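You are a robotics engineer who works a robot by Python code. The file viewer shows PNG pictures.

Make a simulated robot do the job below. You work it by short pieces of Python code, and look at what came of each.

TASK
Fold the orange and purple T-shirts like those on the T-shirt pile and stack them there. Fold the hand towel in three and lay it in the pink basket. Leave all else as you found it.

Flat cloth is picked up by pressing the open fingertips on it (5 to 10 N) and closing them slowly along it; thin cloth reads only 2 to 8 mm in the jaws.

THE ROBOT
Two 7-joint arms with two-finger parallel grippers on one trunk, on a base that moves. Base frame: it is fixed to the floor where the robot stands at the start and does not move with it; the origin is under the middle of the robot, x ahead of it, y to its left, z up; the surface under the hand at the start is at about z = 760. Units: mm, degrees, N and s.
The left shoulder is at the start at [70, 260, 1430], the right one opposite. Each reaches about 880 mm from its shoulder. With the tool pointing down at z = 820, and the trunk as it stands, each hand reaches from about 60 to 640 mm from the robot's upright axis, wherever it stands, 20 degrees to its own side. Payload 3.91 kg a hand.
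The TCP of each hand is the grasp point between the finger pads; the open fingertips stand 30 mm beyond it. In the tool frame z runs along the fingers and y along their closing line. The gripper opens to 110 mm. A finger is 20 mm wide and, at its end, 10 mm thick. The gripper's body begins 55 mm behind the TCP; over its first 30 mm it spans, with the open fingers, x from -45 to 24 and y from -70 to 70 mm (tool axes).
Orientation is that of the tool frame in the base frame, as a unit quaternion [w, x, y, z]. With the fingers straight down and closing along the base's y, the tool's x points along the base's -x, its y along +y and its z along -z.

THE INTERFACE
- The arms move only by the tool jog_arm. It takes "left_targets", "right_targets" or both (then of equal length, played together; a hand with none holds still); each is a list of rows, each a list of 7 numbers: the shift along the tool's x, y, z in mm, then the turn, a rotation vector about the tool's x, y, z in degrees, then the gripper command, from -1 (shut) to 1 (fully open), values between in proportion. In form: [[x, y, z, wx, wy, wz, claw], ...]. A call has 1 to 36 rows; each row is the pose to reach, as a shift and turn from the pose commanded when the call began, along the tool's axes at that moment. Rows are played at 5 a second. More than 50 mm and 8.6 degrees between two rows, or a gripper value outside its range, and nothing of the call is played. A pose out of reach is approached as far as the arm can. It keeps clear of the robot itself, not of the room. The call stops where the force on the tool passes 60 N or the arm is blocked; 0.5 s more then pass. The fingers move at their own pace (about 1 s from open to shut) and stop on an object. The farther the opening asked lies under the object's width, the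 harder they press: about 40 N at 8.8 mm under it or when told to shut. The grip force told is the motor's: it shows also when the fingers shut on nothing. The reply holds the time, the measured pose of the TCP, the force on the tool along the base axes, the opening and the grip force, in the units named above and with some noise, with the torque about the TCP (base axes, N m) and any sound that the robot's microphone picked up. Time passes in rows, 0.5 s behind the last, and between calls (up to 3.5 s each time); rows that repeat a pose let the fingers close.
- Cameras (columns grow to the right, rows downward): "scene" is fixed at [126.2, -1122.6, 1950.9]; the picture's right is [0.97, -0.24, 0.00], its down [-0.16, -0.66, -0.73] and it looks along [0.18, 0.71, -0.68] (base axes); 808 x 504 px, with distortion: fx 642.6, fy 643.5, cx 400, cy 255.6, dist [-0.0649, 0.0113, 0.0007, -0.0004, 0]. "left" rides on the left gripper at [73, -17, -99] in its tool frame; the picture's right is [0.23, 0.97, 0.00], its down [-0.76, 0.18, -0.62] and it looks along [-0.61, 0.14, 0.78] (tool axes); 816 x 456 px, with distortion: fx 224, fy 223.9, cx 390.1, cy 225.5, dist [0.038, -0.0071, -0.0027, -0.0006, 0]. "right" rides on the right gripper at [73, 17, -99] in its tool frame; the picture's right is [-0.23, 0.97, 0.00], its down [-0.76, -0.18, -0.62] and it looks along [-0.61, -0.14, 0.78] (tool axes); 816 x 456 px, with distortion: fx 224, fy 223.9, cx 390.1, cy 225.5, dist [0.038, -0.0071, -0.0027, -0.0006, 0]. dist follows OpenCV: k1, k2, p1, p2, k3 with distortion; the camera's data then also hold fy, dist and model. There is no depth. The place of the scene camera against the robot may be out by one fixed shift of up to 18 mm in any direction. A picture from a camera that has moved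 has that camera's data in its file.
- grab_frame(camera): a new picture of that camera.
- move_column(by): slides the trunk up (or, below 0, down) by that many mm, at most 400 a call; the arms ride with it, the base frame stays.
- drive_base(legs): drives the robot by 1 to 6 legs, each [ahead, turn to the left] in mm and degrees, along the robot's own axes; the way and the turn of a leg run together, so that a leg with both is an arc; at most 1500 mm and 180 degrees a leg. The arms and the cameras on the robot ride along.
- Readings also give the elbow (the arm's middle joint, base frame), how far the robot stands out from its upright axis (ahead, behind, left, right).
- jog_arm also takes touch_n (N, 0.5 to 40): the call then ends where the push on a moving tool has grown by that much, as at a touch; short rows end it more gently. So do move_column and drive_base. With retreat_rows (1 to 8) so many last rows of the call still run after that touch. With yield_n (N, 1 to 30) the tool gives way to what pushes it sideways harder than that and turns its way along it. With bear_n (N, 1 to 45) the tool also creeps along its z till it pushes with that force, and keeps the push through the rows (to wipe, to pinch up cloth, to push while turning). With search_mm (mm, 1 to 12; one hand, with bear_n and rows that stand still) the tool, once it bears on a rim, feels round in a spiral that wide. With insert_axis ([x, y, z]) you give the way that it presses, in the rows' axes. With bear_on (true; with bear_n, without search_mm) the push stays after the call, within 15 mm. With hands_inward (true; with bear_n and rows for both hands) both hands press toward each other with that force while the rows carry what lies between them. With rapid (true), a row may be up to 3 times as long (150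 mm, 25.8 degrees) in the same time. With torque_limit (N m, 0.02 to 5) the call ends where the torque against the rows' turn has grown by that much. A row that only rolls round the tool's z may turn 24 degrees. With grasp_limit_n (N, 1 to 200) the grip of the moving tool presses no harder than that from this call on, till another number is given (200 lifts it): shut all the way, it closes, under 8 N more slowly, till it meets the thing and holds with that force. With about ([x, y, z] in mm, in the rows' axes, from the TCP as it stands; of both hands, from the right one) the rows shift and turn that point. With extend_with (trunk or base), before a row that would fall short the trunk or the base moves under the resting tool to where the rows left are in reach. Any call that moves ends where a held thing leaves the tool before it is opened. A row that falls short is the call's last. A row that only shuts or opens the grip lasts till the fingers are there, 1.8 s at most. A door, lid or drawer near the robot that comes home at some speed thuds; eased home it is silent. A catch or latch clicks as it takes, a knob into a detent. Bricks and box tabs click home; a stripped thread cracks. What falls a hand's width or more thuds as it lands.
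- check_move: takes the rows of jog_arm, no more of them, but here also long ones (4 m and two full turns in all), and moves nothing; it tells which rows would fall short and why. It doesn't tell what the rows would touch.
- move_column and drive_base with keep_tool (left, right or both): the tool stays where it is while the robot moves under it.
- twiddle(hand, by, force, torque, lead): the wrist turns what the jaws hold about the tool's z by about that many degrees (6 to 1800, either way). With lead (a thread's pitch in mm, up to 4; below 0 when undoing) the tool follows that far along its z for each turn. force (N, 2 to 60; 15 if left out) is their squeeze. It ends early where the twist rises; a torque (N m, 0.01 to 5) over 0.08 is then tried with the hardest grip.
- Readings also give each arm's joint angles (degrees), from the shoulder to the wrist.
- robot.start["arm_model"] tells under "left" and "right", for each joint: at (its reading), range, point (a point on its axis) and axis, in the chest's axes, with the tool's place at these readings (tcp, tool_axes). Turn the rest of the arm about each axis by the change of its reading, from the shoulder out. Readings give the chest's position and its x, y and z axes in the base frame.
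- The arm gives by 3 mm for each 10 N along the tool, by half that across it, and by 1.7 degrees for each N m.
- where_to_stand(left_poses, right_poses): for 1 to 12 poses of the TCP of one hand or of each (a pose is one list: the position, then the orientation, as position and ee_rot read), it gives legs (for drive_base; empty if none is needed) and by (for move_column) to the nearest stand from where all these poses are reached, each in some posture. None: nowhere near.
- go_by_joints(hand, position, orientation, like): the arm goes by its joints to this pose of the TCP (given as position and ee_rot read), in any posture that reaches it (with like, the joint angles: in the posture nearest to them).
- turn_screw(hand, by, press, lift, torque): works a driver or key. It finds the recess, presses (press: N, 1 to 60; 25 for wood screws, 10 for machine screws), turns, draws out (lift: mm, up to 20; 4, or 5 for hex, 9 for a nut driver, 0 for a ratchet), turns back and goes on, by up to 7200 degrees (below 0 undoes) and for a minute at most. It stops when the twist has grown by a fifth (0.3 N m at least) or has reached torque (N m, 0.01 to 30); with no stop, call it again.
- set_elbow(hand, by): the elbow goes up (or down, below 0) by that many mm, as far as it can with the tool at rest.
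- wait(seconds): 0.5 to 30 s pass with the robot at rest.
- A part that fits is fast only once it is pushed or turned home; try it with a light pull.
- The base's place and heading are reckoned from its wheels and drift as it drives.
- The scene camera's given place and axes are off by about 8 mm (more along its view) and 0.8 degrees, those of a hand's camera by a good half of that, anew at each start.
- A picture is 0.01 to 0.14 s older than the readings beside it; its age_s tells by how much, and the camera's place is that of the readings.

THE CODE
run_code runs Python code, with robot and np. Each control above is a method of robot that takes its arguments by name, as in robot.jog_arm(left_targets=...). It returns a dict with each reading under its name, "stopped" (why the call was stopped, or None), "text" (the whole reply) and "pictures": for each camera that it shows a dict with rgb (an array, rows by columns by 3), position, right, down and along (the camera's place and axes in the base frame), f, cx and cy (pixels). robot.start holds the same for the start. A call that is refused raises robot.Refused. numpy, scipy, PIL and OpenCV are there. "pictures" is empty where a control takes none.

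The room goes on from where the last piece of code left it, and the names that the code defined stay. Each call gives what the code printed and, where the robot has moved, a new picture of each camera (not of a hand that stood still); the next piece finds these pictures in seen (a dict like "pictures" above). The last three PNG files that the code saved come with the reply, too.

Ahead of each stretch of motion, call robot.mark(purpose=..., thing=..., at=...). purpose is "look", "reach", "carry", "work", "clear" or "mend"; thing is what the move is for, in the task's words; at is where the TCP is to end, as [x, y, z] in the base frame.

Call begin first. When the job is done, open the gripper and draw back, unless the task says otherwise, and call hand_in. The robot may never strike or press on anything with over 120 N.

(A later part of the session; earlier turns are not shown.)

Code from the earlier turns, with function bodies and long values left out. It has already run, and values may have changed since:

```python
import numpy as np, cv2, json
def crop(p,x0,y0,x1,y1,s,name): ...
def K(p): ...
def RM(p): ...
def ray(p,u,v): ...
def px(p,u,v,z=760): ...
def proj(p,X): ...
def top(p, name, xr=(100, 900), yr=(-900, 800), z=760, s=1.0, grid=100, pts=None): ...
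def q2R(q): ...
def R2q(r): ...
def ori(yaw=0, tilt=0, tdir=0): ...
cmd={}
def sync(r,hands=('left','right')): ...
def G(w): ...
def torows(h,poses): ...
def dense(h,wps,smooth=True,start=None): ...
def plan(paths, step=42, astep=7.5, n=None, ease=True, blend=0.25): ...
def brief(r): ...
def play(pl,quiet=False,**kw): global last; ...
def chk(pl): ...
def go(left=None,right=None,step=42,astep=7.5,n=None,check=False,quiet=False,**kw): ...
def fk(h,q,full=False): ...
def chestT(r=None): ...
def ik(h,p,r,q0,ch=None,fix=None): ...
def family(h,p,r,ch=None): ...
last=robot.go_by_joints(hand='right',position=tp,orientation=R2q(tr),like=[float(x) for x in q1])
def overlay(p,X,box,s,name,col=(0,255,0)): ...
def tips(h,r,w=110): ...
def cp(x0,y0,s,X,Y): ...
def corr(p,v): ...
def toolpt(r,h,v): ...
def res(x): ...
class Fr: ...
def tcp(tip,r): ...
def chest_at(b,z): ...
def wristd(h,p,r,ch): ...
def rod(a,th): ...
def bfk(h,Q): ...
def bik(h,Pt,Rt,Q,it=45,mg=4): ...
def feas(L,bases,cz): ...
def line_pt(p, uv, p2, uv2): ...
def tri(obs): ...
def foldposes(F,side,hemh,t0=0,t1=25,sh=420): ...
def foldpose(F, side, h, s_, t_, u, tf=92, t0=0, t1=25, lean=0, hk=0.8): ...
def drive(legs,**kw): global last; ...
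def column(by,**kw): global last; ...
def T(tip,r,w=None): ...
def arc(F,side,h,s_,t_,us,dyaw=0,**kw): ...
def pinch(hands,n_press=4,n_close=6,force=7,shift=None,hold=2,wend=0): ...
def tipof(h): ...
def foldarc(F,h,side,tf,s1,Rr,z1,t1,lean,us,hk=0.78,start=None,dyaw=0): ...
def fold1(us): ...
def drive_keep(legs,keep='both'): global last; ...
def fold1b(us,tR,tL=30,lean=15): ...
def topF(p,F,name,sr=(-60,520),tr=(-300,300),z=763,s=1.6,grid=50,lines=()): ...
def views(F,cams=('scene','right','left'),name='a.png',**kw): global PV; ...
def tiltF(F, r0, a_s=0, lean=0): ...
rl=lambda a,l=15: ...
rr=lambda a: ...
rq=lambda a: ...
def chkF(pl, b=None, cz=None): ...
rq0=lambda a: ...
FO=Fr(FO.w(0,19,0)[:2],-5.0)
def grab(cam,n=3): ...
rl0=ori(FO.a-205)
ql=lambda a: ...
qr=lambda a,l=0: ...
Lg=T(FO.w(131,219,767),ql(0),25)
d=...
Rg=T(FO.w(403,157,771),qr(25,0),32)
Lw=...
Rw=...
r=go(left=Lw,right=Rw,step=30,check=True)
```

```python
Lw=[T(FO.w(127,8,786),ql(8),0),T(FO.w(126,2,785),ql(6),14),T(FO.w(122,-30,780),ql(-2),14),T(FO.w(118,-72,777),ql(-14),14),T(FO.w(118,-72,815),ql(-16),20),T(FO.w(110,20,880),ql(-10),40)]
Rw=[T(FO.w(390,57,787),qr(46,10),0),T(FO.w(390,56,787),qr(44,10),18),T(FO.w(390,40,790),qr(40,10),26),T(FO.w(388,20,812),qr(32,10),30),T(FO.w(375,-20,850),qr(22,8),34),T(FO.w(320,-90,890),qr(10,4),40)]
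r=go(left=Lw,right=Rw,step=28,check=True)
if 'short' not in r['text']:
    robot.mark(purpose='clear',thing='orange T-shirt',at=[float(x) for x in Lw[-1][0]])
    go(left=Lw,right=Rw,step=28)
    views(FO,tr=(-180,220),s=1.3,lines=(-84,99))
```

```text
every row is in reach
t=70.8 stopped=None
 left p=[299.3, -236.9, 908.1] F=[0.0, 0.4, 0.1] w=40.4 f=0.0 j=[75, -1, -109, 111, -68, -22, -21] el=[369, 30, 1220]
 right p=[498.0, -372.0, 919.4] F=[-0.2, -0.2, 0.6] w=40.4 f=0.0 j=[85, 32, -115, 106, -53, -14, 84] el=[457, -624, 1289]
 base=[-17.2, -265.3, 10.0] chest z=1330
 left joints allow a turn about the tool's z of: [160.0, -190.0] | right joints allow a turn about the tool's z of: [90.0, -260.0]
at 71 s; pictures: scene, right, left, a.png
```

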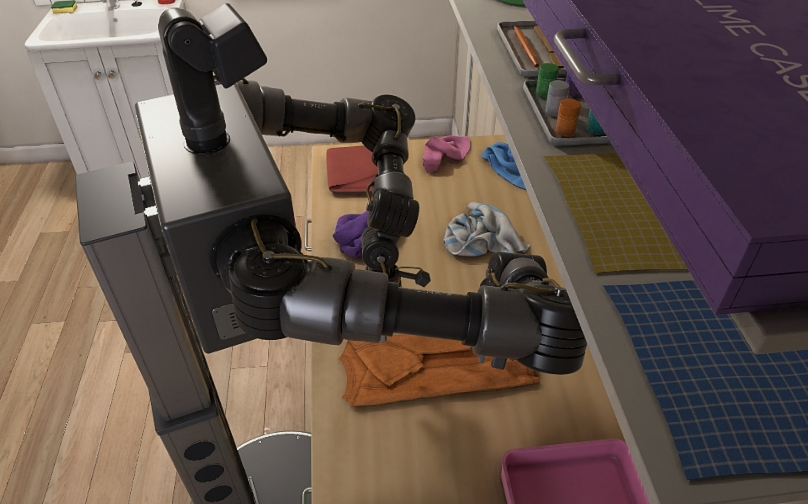

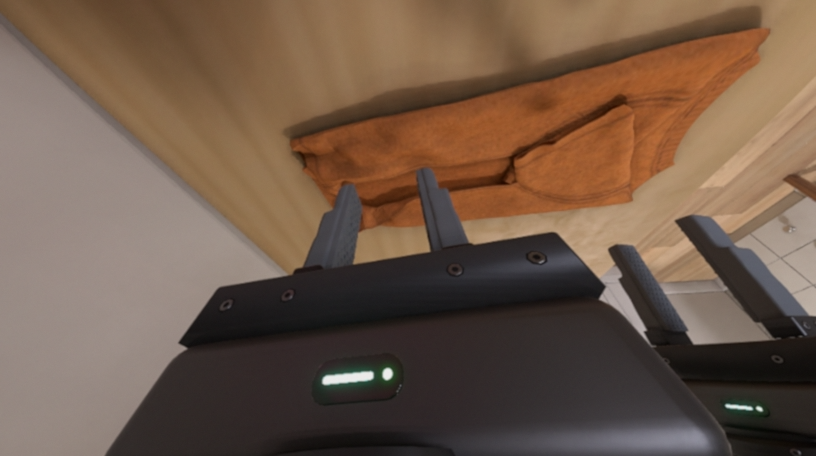

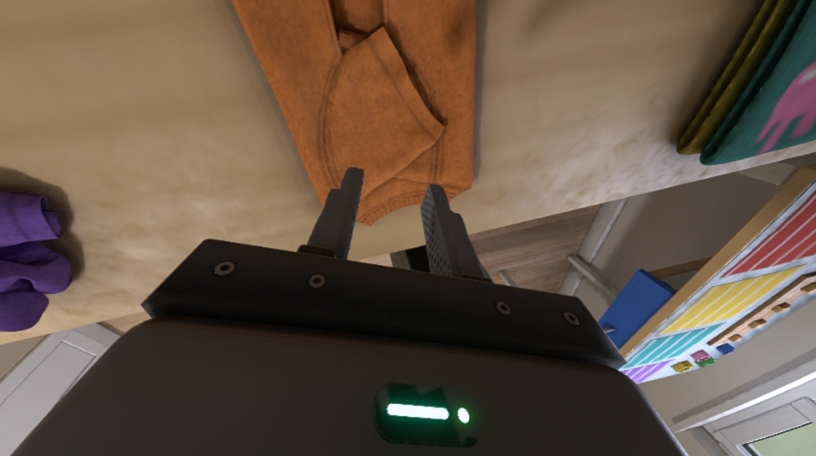

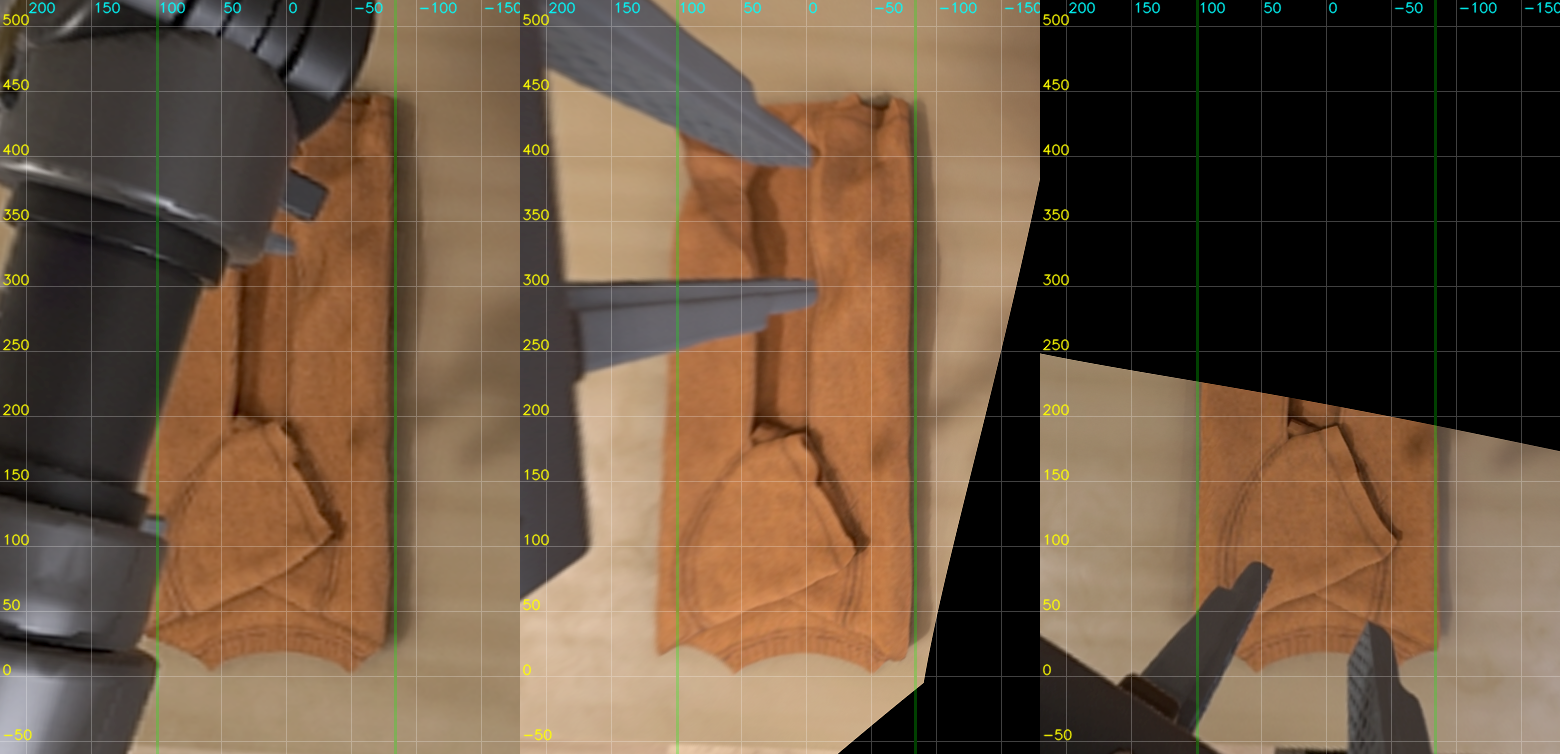

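```python
FS=Fr(FO.w(0,9,0)[:2],-5.0)
def cr(h,a): return tiltF(FS,ori(FS.a+(-90 if h=='left' else 90)),0,a)
def crosspath(h,pts):
    sd=1 if h=='left' else -1
    return [T(FS.w(s_,sd*76,z),cr(h,a)) for s_,z,a in pts]
b0=last['robot x, y, heading']
A_=[(35,850,0),(35,763,0),(70,860,0),(140,920,0),(225,940,-5)]
chkF({h:crosspath(h,A_) for h in ('left','right')},[b0[0],b0[1],-5])
for dx in (0,60,100):
  for a in (0,-15,-30):
    B_=[(225,940,-5),(300,890,a),(370,820,a),(385,790,a),(420,785,a/2),(455,785,0)]
    print(dx,a,end=' '); chkF({h:crosspath(h,B_) for h in ('left','right')},[b0[0]+dx,b0[1]-dx*.087,-5])
```

```text
right hand would fall short: row 1 (row 1: the arm would meet the other arm; short by 25.0 mm and 1.0 degrees; another posture of the arm reaches the last pose; with extend_with the robot looks for a place from which the rows are in reach)
0 0 left hand would fall short: row 6 (row 6: joint 3 at its end (1 is at the shoulder); short by 22.0 mm and 0.0 degrees; another posture of the arm reaches the last pose; with extend_with the robot looks for a place from which the rows are in reach)
right hand would fall short: row 5, 6 (row 5: joint 3 at its end (1 is at the shoulder); short by 17.0 mm and 0.0 degrees; the last pose is in reach with the trunk moved by -50.0 mm; with extend_with the robot looks for a place from which the rows are in reach)
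0 -15 left hand would fall short: row 4, 5, 6 (row 4: joint 3 at its end (1 is at the shoulder); short by 28.0 mm and 0.0 degrees; another posture of the arm reaches the last pose; with extend_with the robot looks for a place from which the rows are in reach)
right hand would fall short: row 3, 4, 5, 6 (row 3: joint 3 at its end (1 is at the shoulder); short by 25.0 mm and 0.0 degrees; the last pose is in reach with the trunk moved by -50.0 mm; with extend_with the robot looks for a place from which the rows are in reach)
0 -30 left hand would fall short: row 3, 4, 5, 6 (row 3: joint 3 at its end (1 is at the shoulder); short by 86.0 mm and 0.0 degrees; another posture of the arm reaches the last pose; with extend_with the robot looks for a place from which the rows are in reach)
right hand would fall short: row 3, 4, 5, 6 (row 3: joint 3 at its end (1 is at the shoulder); short by 101.0 mm and 0.0 degrees; the last pose is in reach with the trunk moved by -50.0 mm; with extend_with the robot looks for a place from which the rows are in reach)
60 0 every row is in reach
60 -15 every row is in reach
60 -30 left hand would fall short: row 3, 4, 5 (row 3: joint 3 at its end (1 is at the shoulder); short by 17.0 mm and 0.0 degrees; another posture of the arm reaches the last pose; with extend_with the robot looks for a place from which the rows are in reach)
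right hand would fall short: row 3, 4, 5, 6 (row 3: joint 3 at its end (1 is at the shoulder); short by 41.0 mm and 0.0 degrees; another posture of the arm reaches the last pose; with extend_with the robot looks for a place from which the rows are in reach)
100 0 every row is in reach
100 -15 every row is in reach
100 -30 left hand would fall short: row 4 (row 4: the arm would meet the other arm; short by 21.0 mm and 0.0 degrees; another posture of the arm reaches the last pose; with extend_with the robot looks for a place from which the rows are in reach)
right hand would fall short: row 4, 5 (row 4: joint 3 at its end (1 is at the shoulder); short by 34.0 mm and 0.0 degrees; another posture of the arm reaches the last pose; with extend_with the robot looks for a place from which the rows are in reach)
at 71 s; pictures: scene
```

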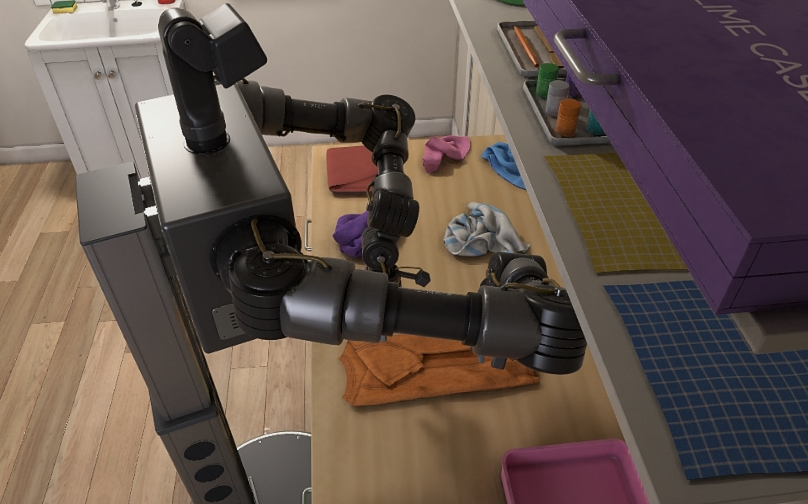

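```python
def cr(h,a,roll=8):
    sd=1 if h=='left' else -1
    return tiltF(FS,ori(FS.a-90*sd),-sd*roll,a)
robot.mark(purpose='reach',thing='orange T-shirt',at=[float(x) for x in FS.w(35,76,850)])
drive([[0,-14]])
Lw=[T(FS.w(40,76,825),cr('left',0),30)]; Rw=[T(FS.w(40,-76,825),cr('right',0),30)]
r=go(left=Lw,right=Rw,check=True)
if 'short' not in r['text']:
    go(left=Lw,right=Rw)
    views(FS,sr=(-60,250),tr=(-130,130),s=2,lines=(-91,91),z=767)
```

```text
t=72.2 stopped=None
 left p=[298.5, -315.5, 907.3] F=[0.1, -0.1, 0.1] w=40.4 f=0.0 j=[75, -1, -109, 111, -68, -22, -21] el=[433, -74, 1219]
 right p=[455.9, -495.4, 918.4] F=[0.2, 0.2, 0.0] w=40.4 f=0.1 j=[85, 32, -115, 105, -53, -14, 84] el=[352, -732, 1289]
 base=[-15.9, -265.7, -4.6] chest z=1330
every row is in reach
t=76.4 stopped=None
 left p=[233.8, -167.6, 854.8] F=[-0.4, -0.2, 0.1] w=30.0 f=0.0 j=[63, 17, -117, 129, -70, -44, 108] el=[403, 44, 1151]
 right p=[220.8, -329.8, 856.9] F=[0.1, 0.2, 0.1] w=30.7 f=0.0 j=[69, 0, -122, 122, -66, -39, 119] el=[381, -533, 1178]
 base=[-15.9, -265.7, -4.6] chest z=1330
 left joints allow a turn about the tool's z of: [280.0, -60.0] | right joints allow a turn about the tool's z of: [50.0, -290.0]
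at 76 s; pictures: scene, right, left, a.png
```

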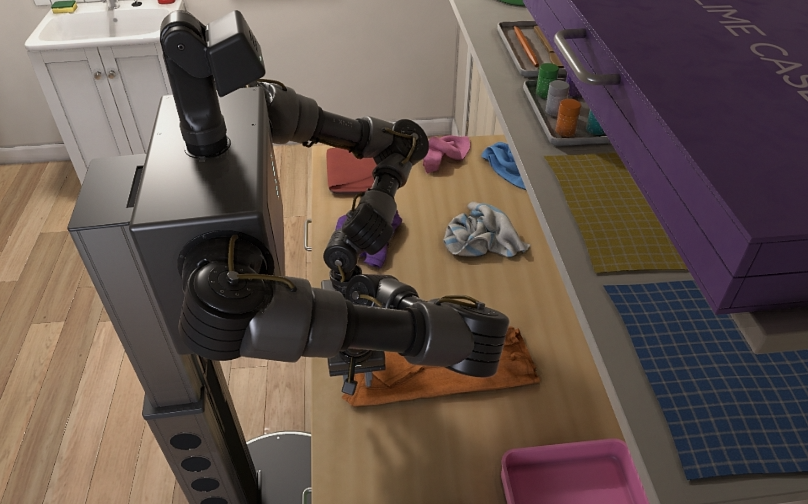

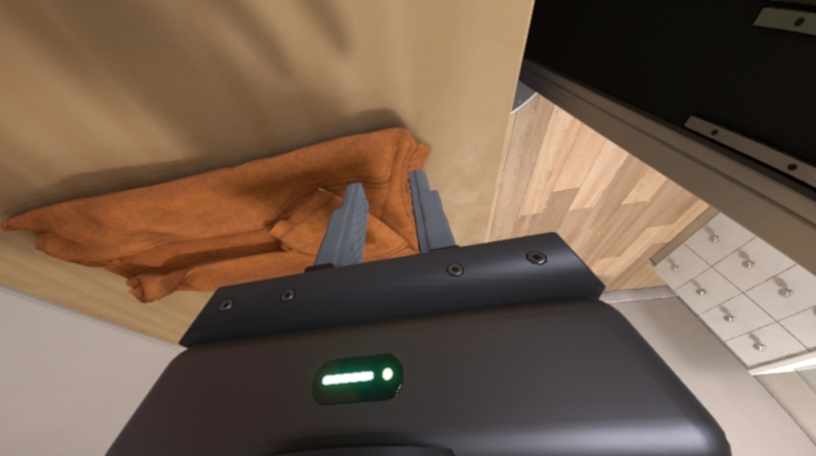

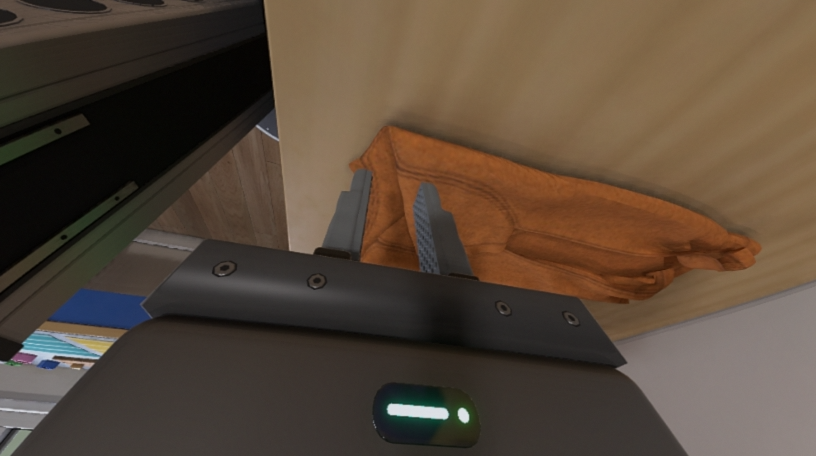

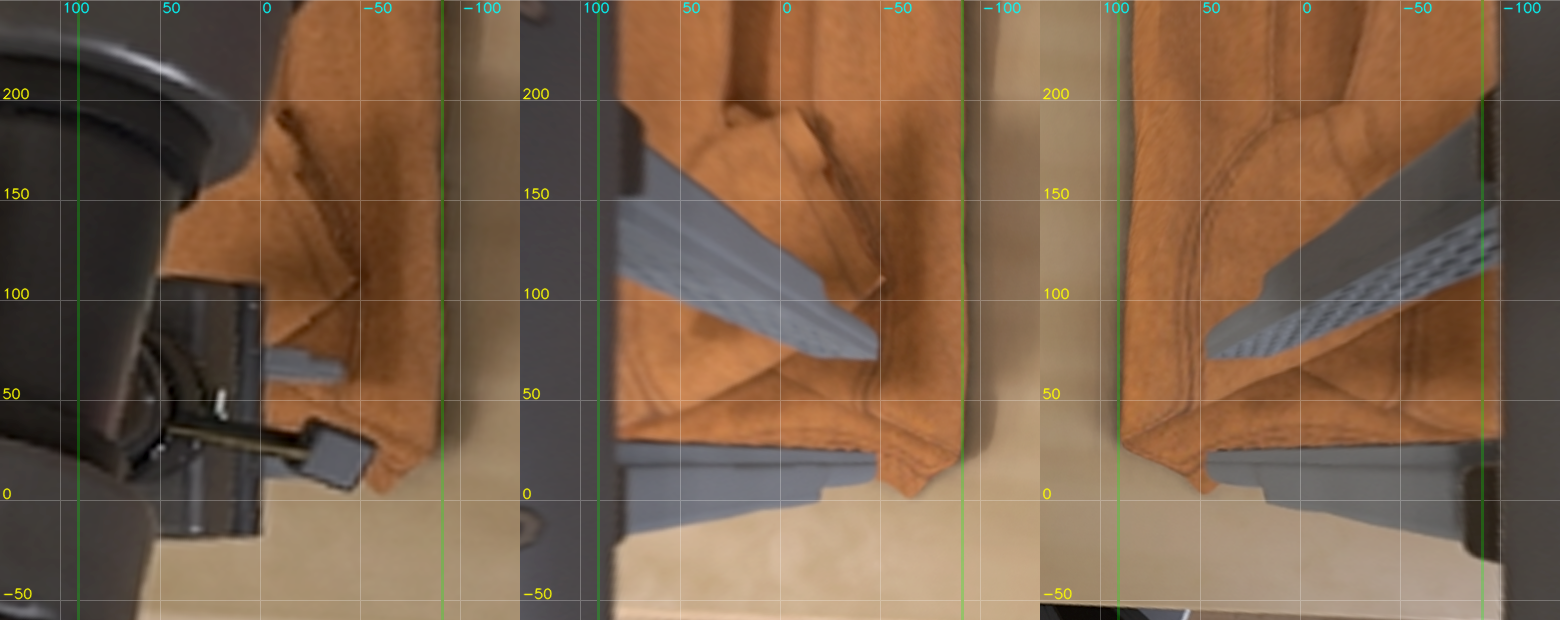

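```python
crop(PV['left'],560,160,790,320,5,'a.png'); crop(PV['right'],0,160,230,320,5,'b.png'); crop(PV['scene'],470,305,560,400,10,'c.png')
```

```text
at 76 s; pictures: a.png, b.png, c.png
```

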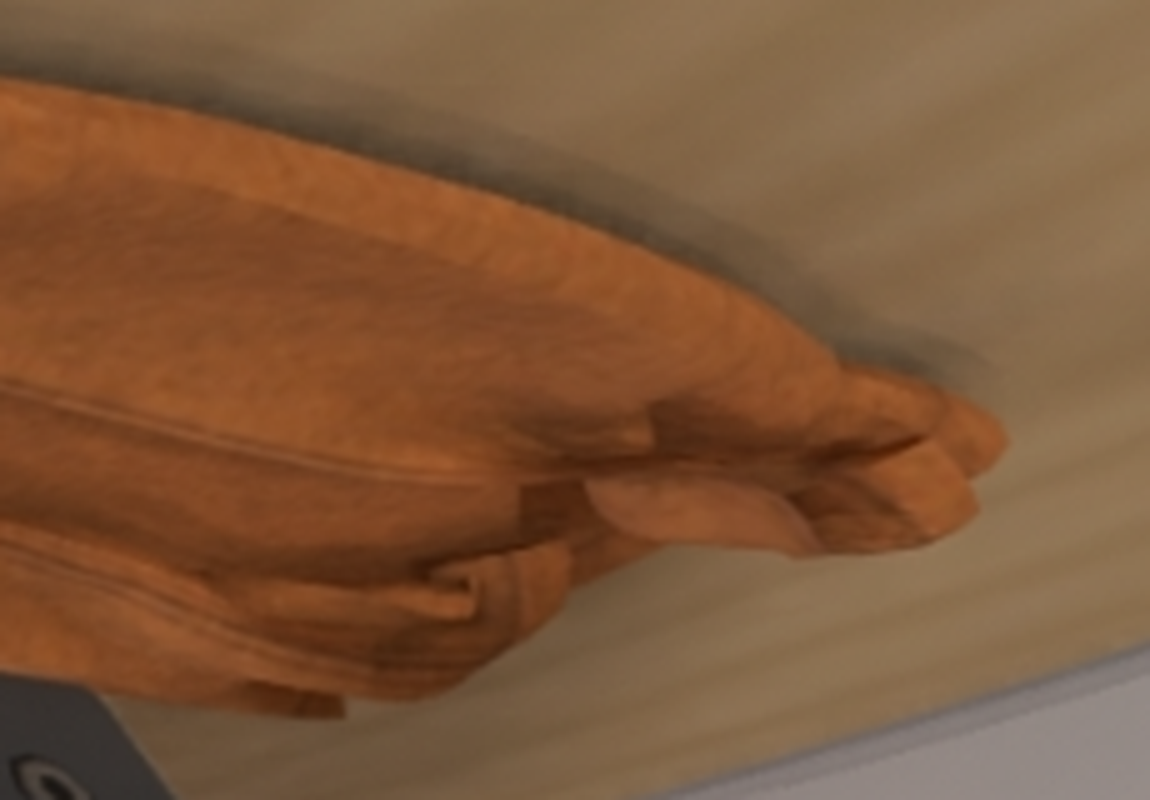

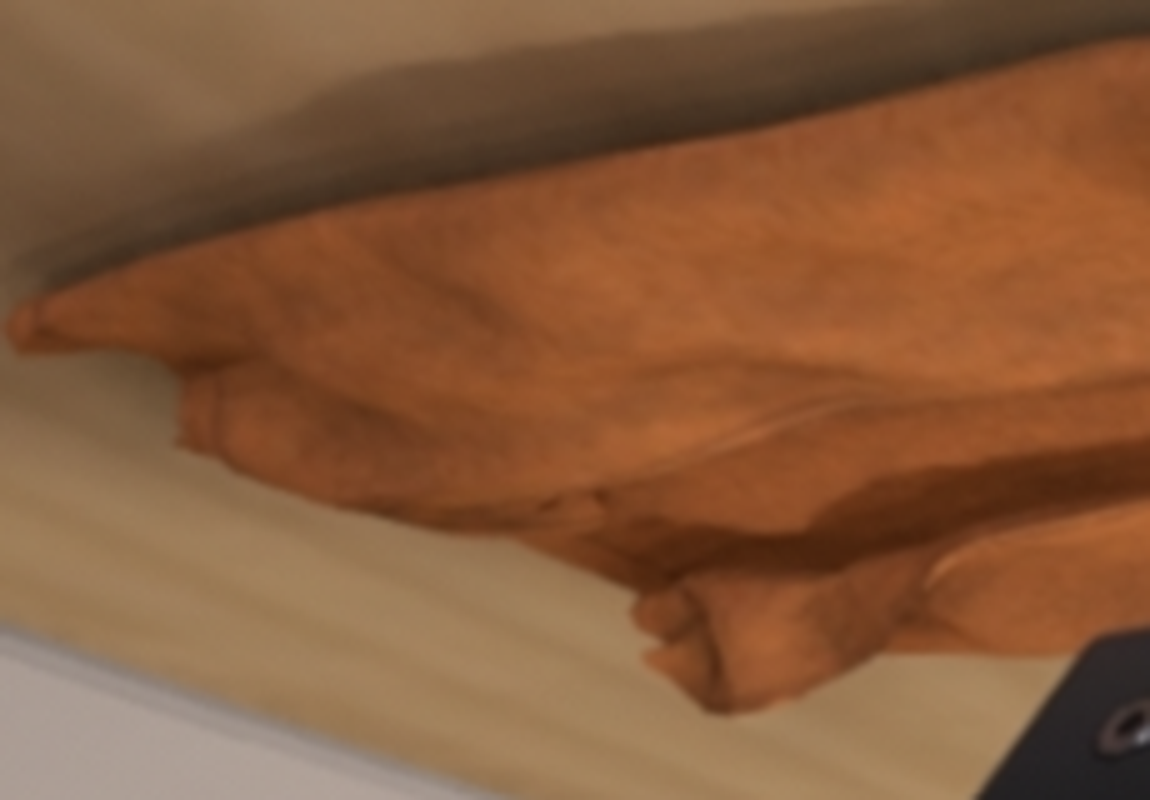

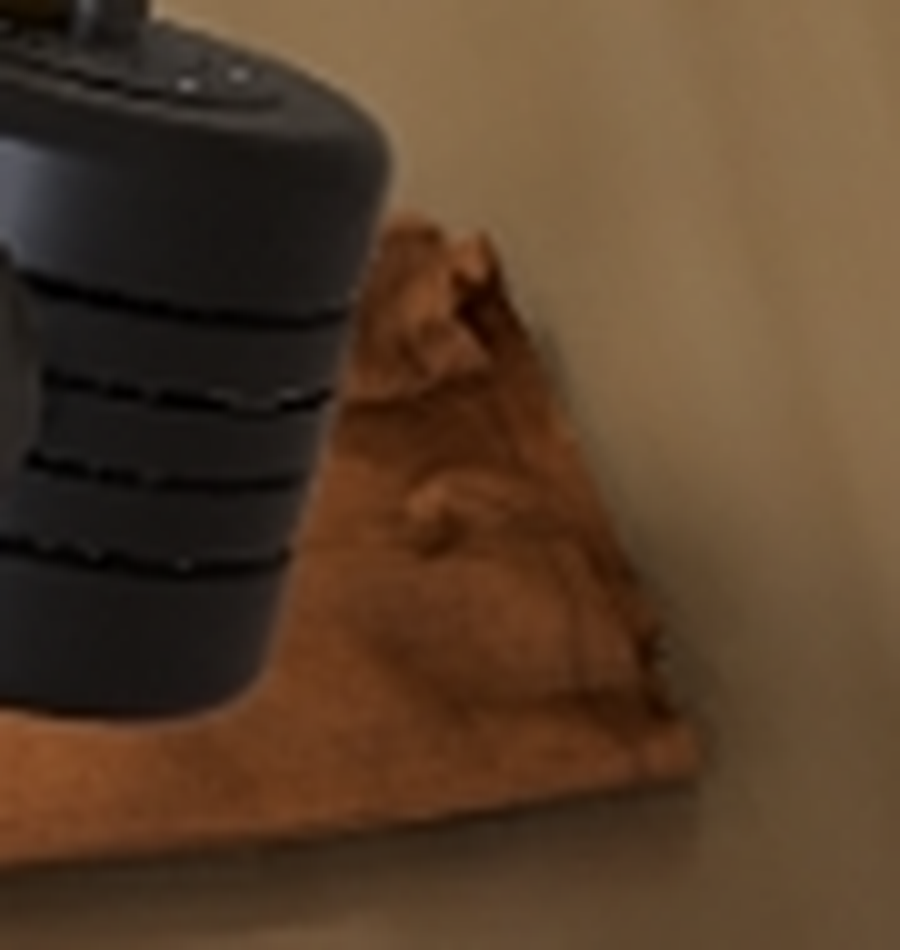

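```python
rs=lambda a,l: tiltF(FS,ori(FS.a-90),a,l)
Lw=[T(FS.w(330,105,835),rs(-8,4),12),T(FS.w(392,96,778),rs(-8,6),12),T(FS.w(397,65,773),rs(-8,6),12),T(FS.w(410,0,772),rs(-10,8),12),T(FS.w(408,-6,815),rs(-10,8),16),T(FS.w(250,76,860),cr('left',0),30)]
r=go(left=Lw,step=40,check=True)
if 'short' not in r['text']:
    robot.mark(purpose='work',thing='orange T-shirt',at=[float(x) for x in Lw[3][0]])
    go(left=Lw,step=40)
    views(FS,sr=(-30,480),tr=(-150,150),s=1.7,lines=(-91,91),z=767)
```

```text
every row is in reach
t=81.0 stopped=None
 left p=[444.3, -185.9, 891.8] F=[-0.3, -0.1, 0.9] w=32.5 f=0.0 j=[75, 22, -104, 100, -64, -15, 75] el=[431, 72, 1226]
 right p=[220.9, -329.6, 857.0] F=[0.3, 0.3, -0.5] w=30.7 f=0.2 j=[69, 0, -122, 122, -66, -39, 119] el=[380, -534, 1174]
 base=[-15.9, -265.7, -4.6] chest z=1329
 left joints allow a turn about the tool's z of: [260.0, -100.0]
at 81 s; pictures: scene, left, a.png
```

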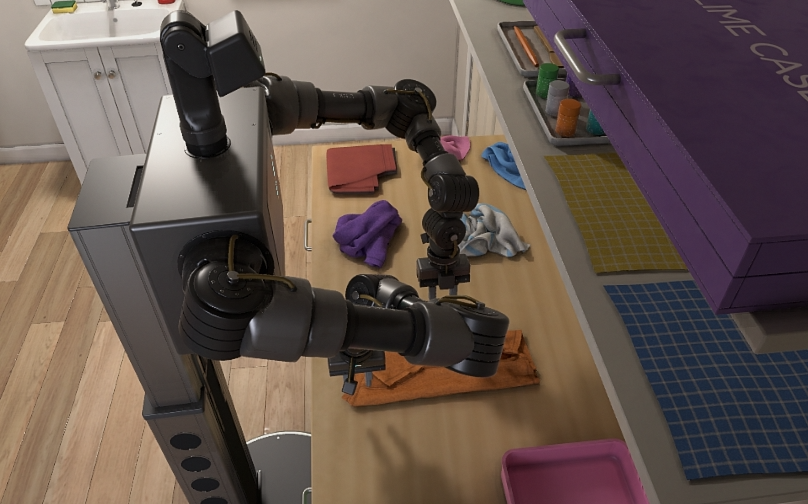

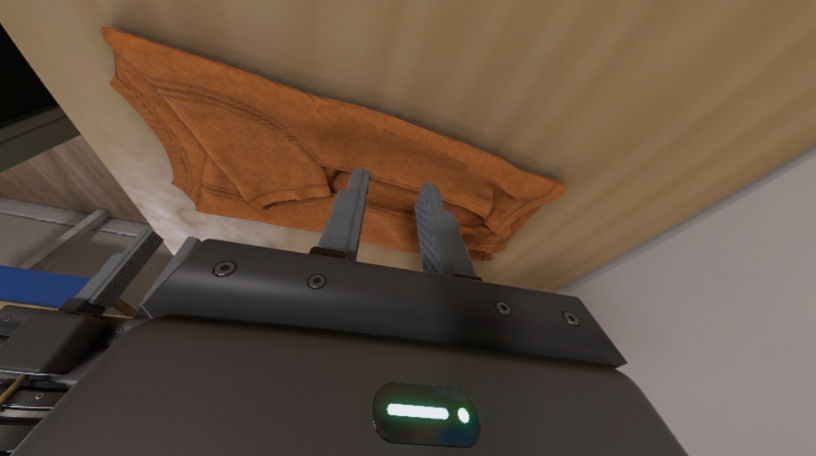

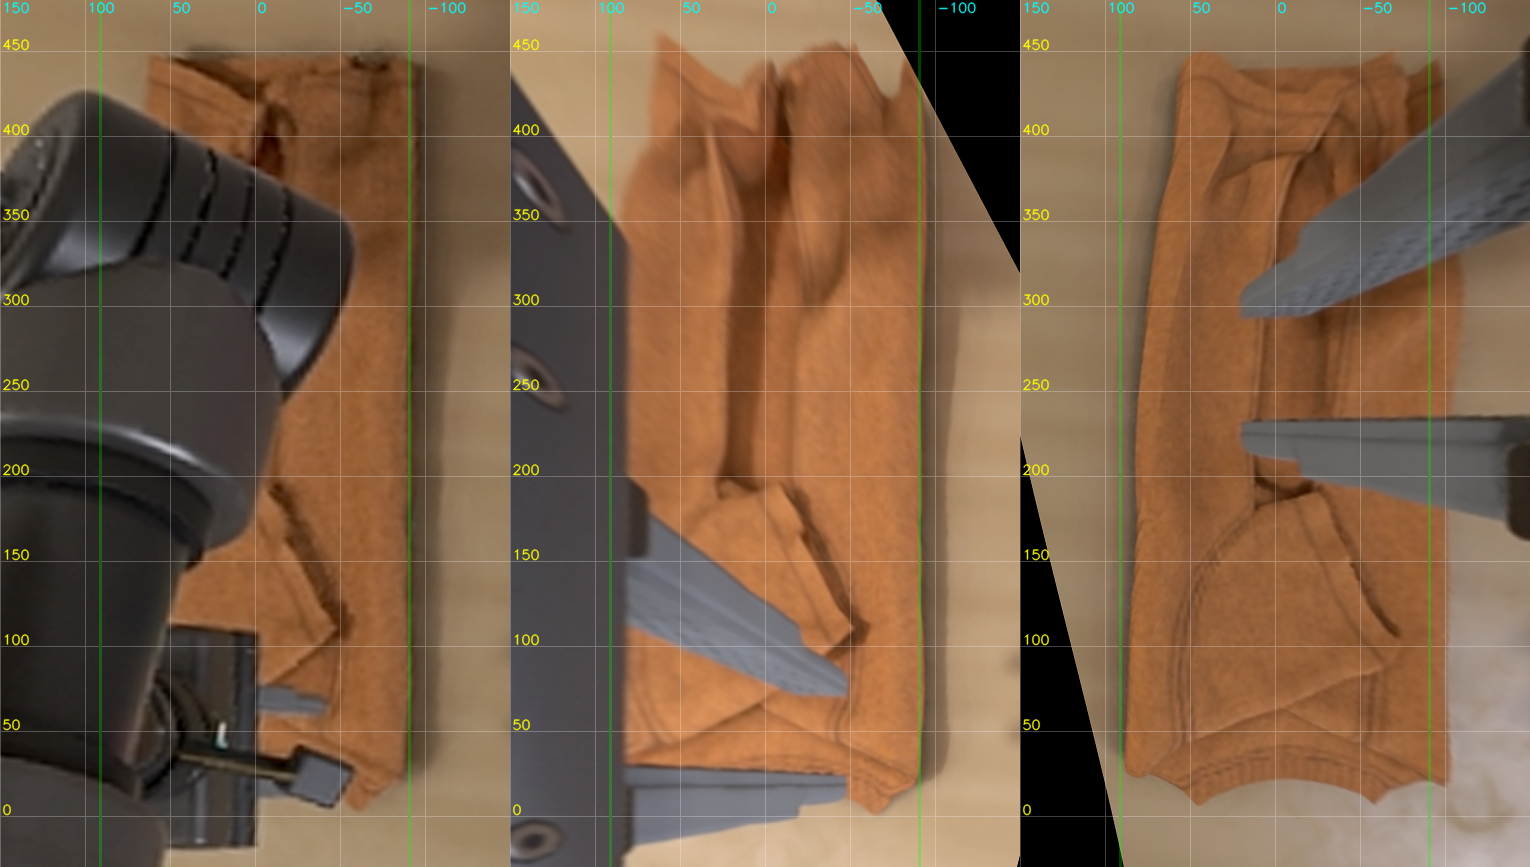

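```python
Lw=[T(FS.w(60,73,820),cr('left',0),32),T(FS.w(41,73,772),cr('left',0),32)]; Rw=[T(FS.w(40,-76,820),cr('right',0),32),T(FS.w(40,-76,772),cr('right',0),32)]
r=go(left=Lw,right=Rw,check=True)
if 'short' not in r['text']:
    robot.mark(purpose='reach',thing='orange T-shirt',at=[float(x) for x in Lw[-1][0]])
    go(left=Lw,right=Rw,step=38,quiet=True)
    e=np.r_[FS.es,0]*12
    pinch(['left','right'],n_press=4,n_close=5,shift={'left':e,'right':e})
    print(FS.l(tipof('left')),FS.l(tipof('right')))
```

```text
every row is in reach
t=85.5 stopped=None
 left p=[246.2, -173.1, 794.9] F=[-0.9, -0.7, 5.9] w=2.1 f=34.3 j=[54, 21, -113, 116, -60, -46, 86] el=[368, 75, 1107]
 right p=[231.1, -326.9, 795.0] F=[-0.9, -1.1, 7.9] w=2.3 f=37.4 j=[62, 4, -124, 110, -56, -40, 102] el=[357, -556, 1135]
 base=[-16.0, -265.7, -4.6] chest z=1330
 left joints allow a turn about the tool's z of: [270.0, -90.0] | right joints allow a turn about the tool's z of: [80.0, -280.0]
[50.73971898 70.48497624] [ 49.10173228 -75.69543398]
at 86 s; pictures: scene, right, left
```

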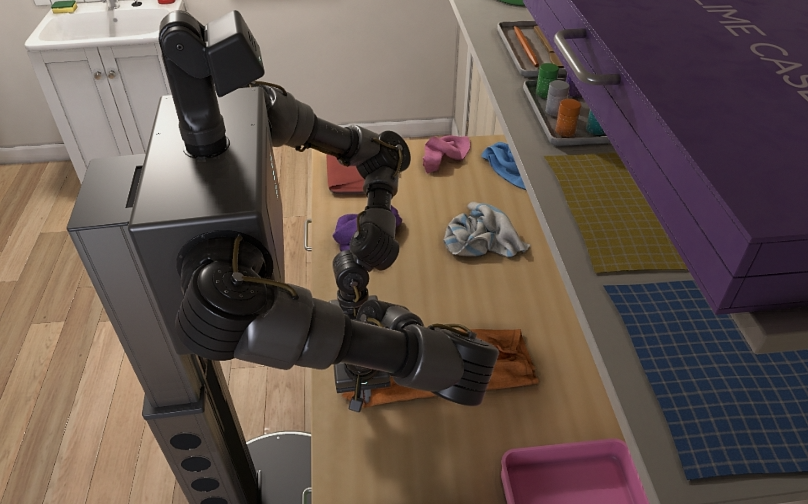

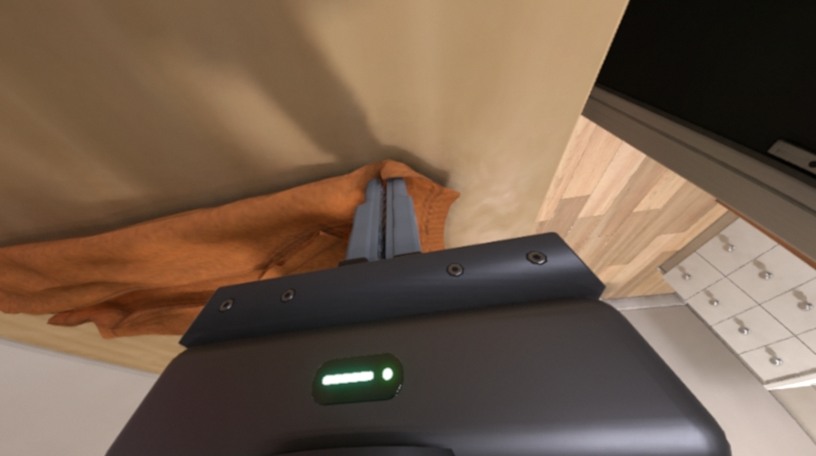

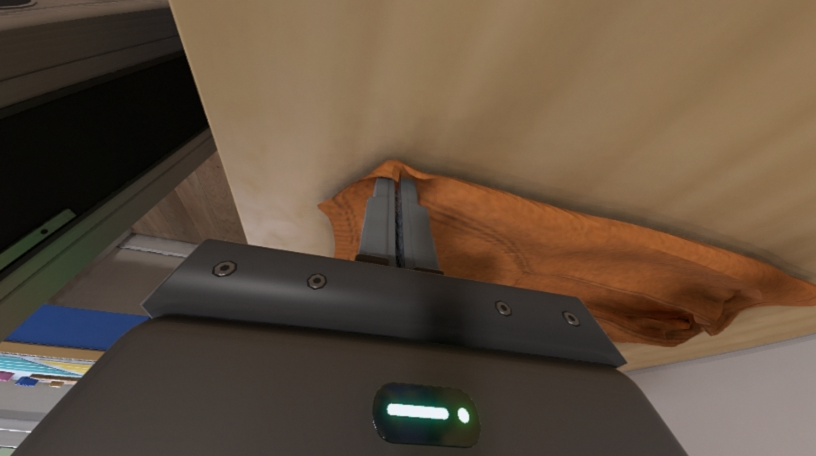

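```python
def cpath(h,pts,w=None):
    sd=1 if h=='left' else -1
    return [T(FS.w(q[0],-2+sd*74,q[1]),cr(h,q[2],8),q[3] if len(q)>3 else w) for q in pts]
A_=[(55,800,0),(85,860,0),(135,905,-3),(190,925,-6)]
r=go(left=cpath('left',A_),right=cpath('right',A_),step=32,check=True)
if 'short' not in r['text']:
    robot.mark(purpose='work',thing='orange T-shirt',at=[float(x) for x in FS.w(190,72,955)])
    go(left=cpath('left',A_),right=cpath('right',A_),step=32)
```

```text
every row is in reach
t=87.8 stopped=None
 left p=[390.3, -184.9, 953.6] F=[0.3, 0.3, -0.7] w=1.9 f=34.6 j=[82, 22, -104, 115, -69, -8, 90] el=[437, 76, 1275]
 right p=[375.4, -338.3, 955.9] F=[-0.6, 0.0, -0.3] w=2.2 f=37.2 j=[85, 10, -108, 109, -64, -6, 98] el=[403, -596, 1290]
 base=[-15.9, -265.7, -4.6] chest z=1331
 left joints allow a turn about the tool's z of: [270.0, -80.0] | right joints allow a turn about the tool's z of: [70.0, -280.0]
at 88 s; pictures: scene, right, left
```

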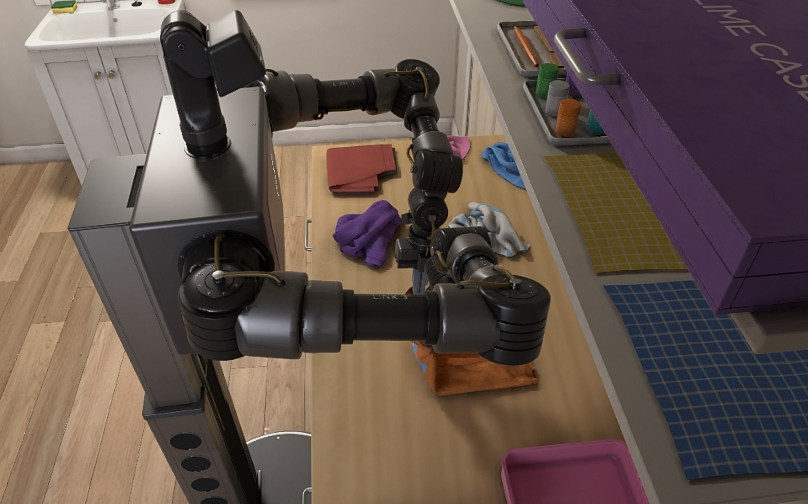

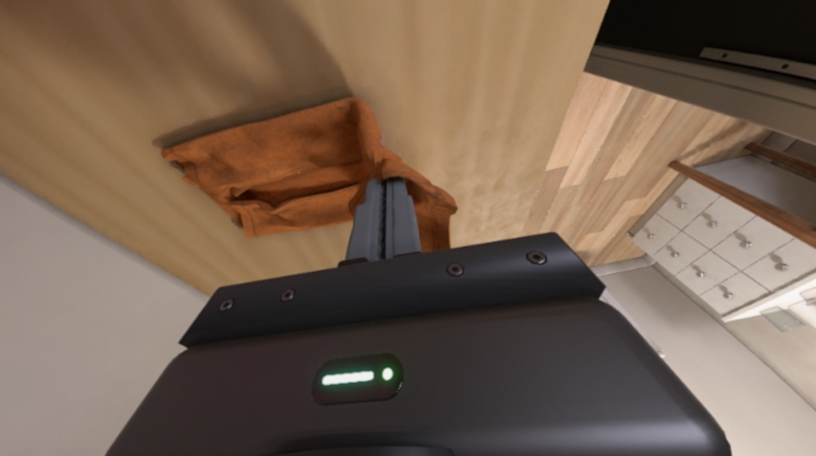

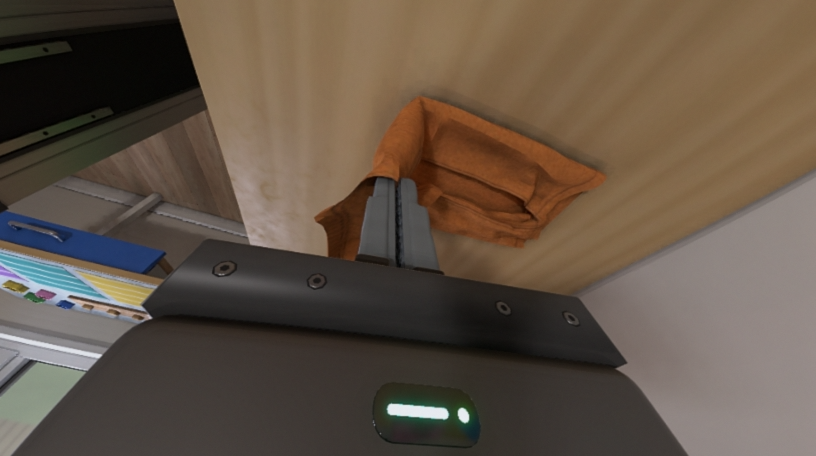

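```python
A_=[(212,898,-8)]
robot.mark(purpose='work',thing='orange T-shirt',at=[float(x) for x in FS.w(297,72,928)])
go(left=cpath('left',A_),right=cpath('right',A_),step=30,quiet=True)
drive([[85,0]])
print(FS.l(tipof('left')),FS.l(tipof('right')))
views(FS,sr=(130,480),tr=(-150,150),s=1.7,lines=(-91,91),z=767)
```

```text
t=90.5 stopped=None
 left p=[499.7, -193.4, 925.9] F=[0.1, -0.5, -0.4] w=1.9 f=34.6 j=[80, 22, -106, 106, -66, -5, 82] el=[522, 64, 1259]
 right p=[487.8, -346.4, 926.7] F=[-0.1, 0.2, -1.3] w=2.2 f=36.9 j=[83, 10, -111, 100, -61, -2, 90] el=[486, -601, 1276]
 base=[68.4, -272.0, -4.5] chest z=1331
[300.86300226  72.26285529] [302.37707137 -72.69723408]
at 91 s; pictures: scene, right, left, a.png
```

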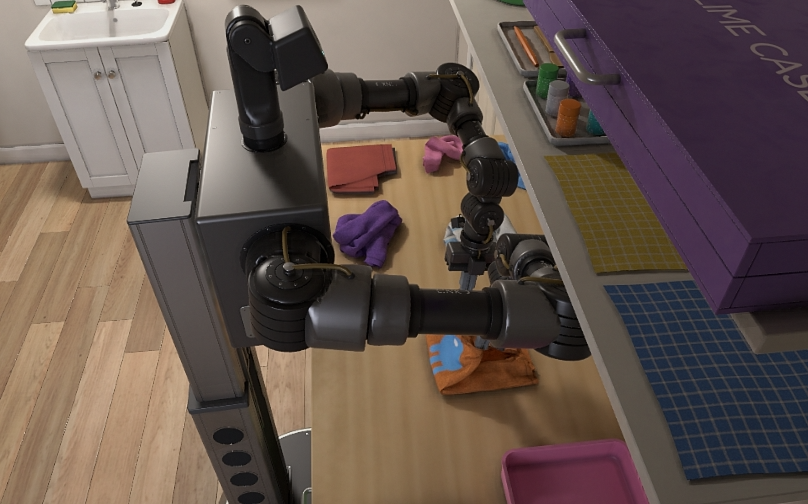

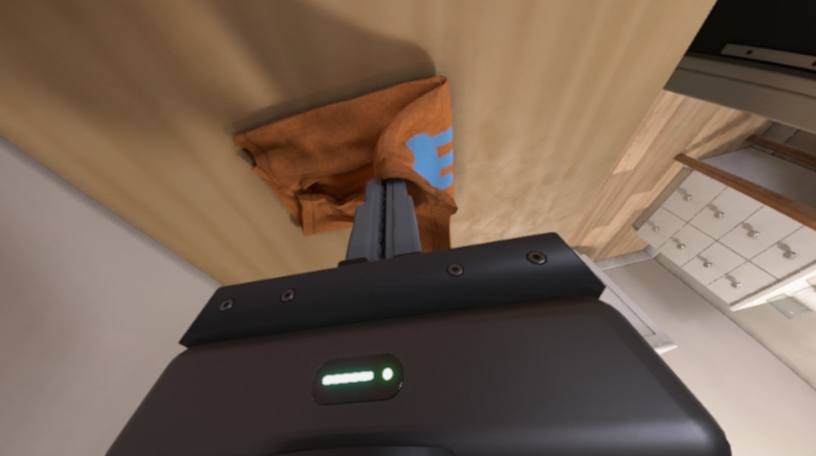

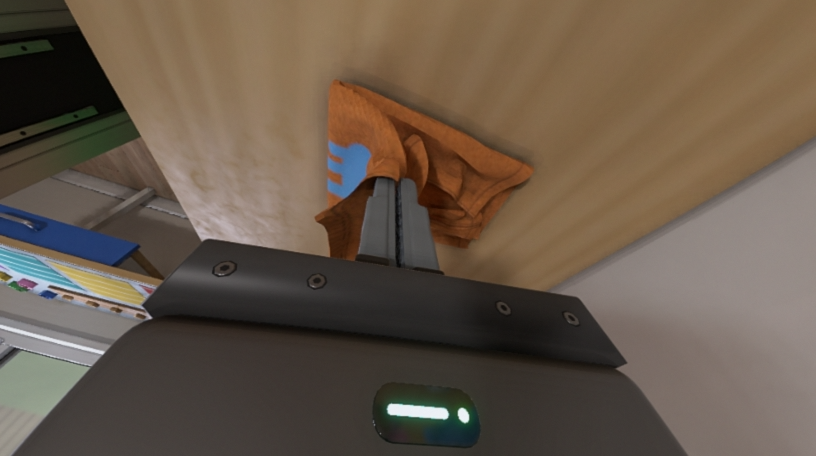

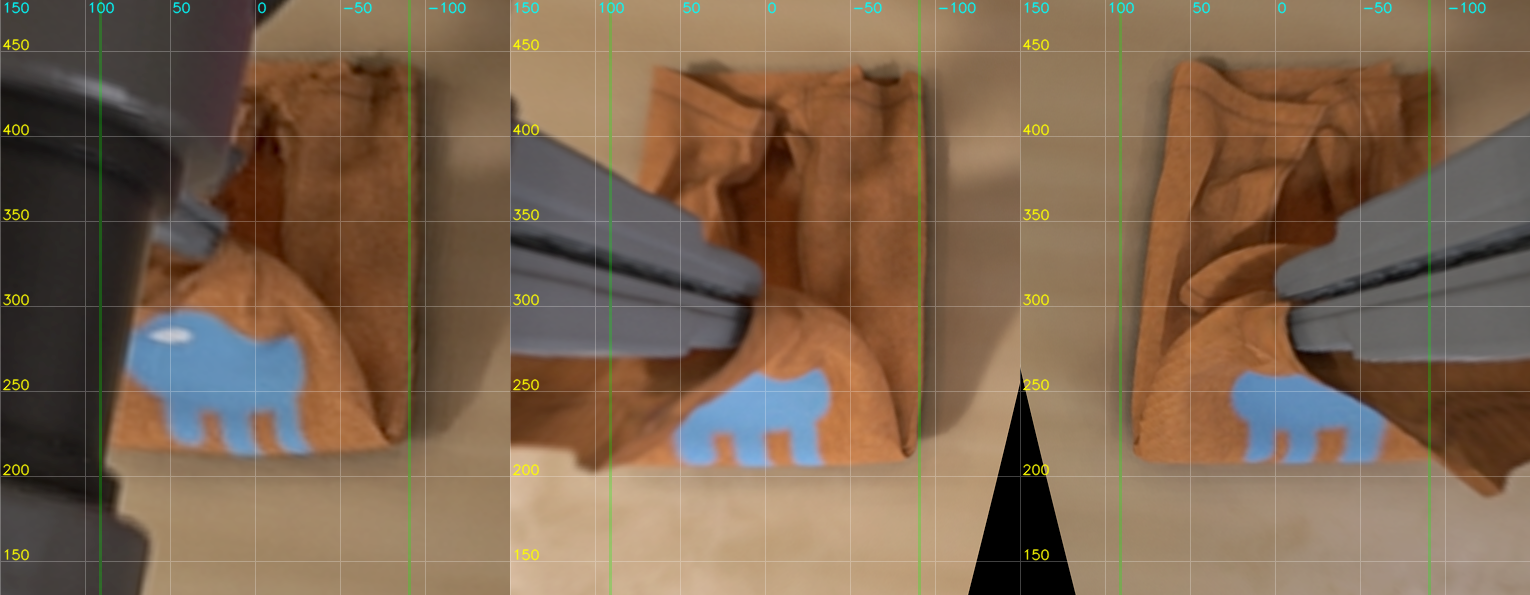

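```python
A_=[(335,860,-16),(358,825,-22),(372,803,-26)]
r=go(left=cpath('left',A_),right=cpath('right',A_),step=25,check=True)
if 'short' not in r['text']:
    robot.mark(purpose='work',thing='orange T-shirt',at=[float(x) for x in FS.w(385,72,830)])
    go(left=cpath('left',A_),right=cpath('right',A_),step=25)
    views(FS,sr=(130,480),tr=(-150,150),s=1.7,lines=(-91,91),z=772)
```

```text
every row is in reach
t=93.1 stopped=None
 left p=[576.7, -198.9, 829.7] F=[-0.1, 0.0, 0.6] w=1.9 f=34.7 j=[72, 0, -120, 43, -68, 33, 47] el=[509, -73, 1200]
 right p=[563.4, -356.1, 828.8] F=[0.1, 1.0, -0.4] w=2.2 f=36.9 j=[72, -9, -128, 39, -61, 40, 57] el=[472, -482, 1204]
 base=[67.9, -272.0, -4.5] chest z=1331
 left joints allow a turn about the tool's z of: [240.0, -140.0] | right joints allow a turn about the tool's z of: [130.0, -250.0]
at 93 s; pictures: scene, right, left, a.png
```

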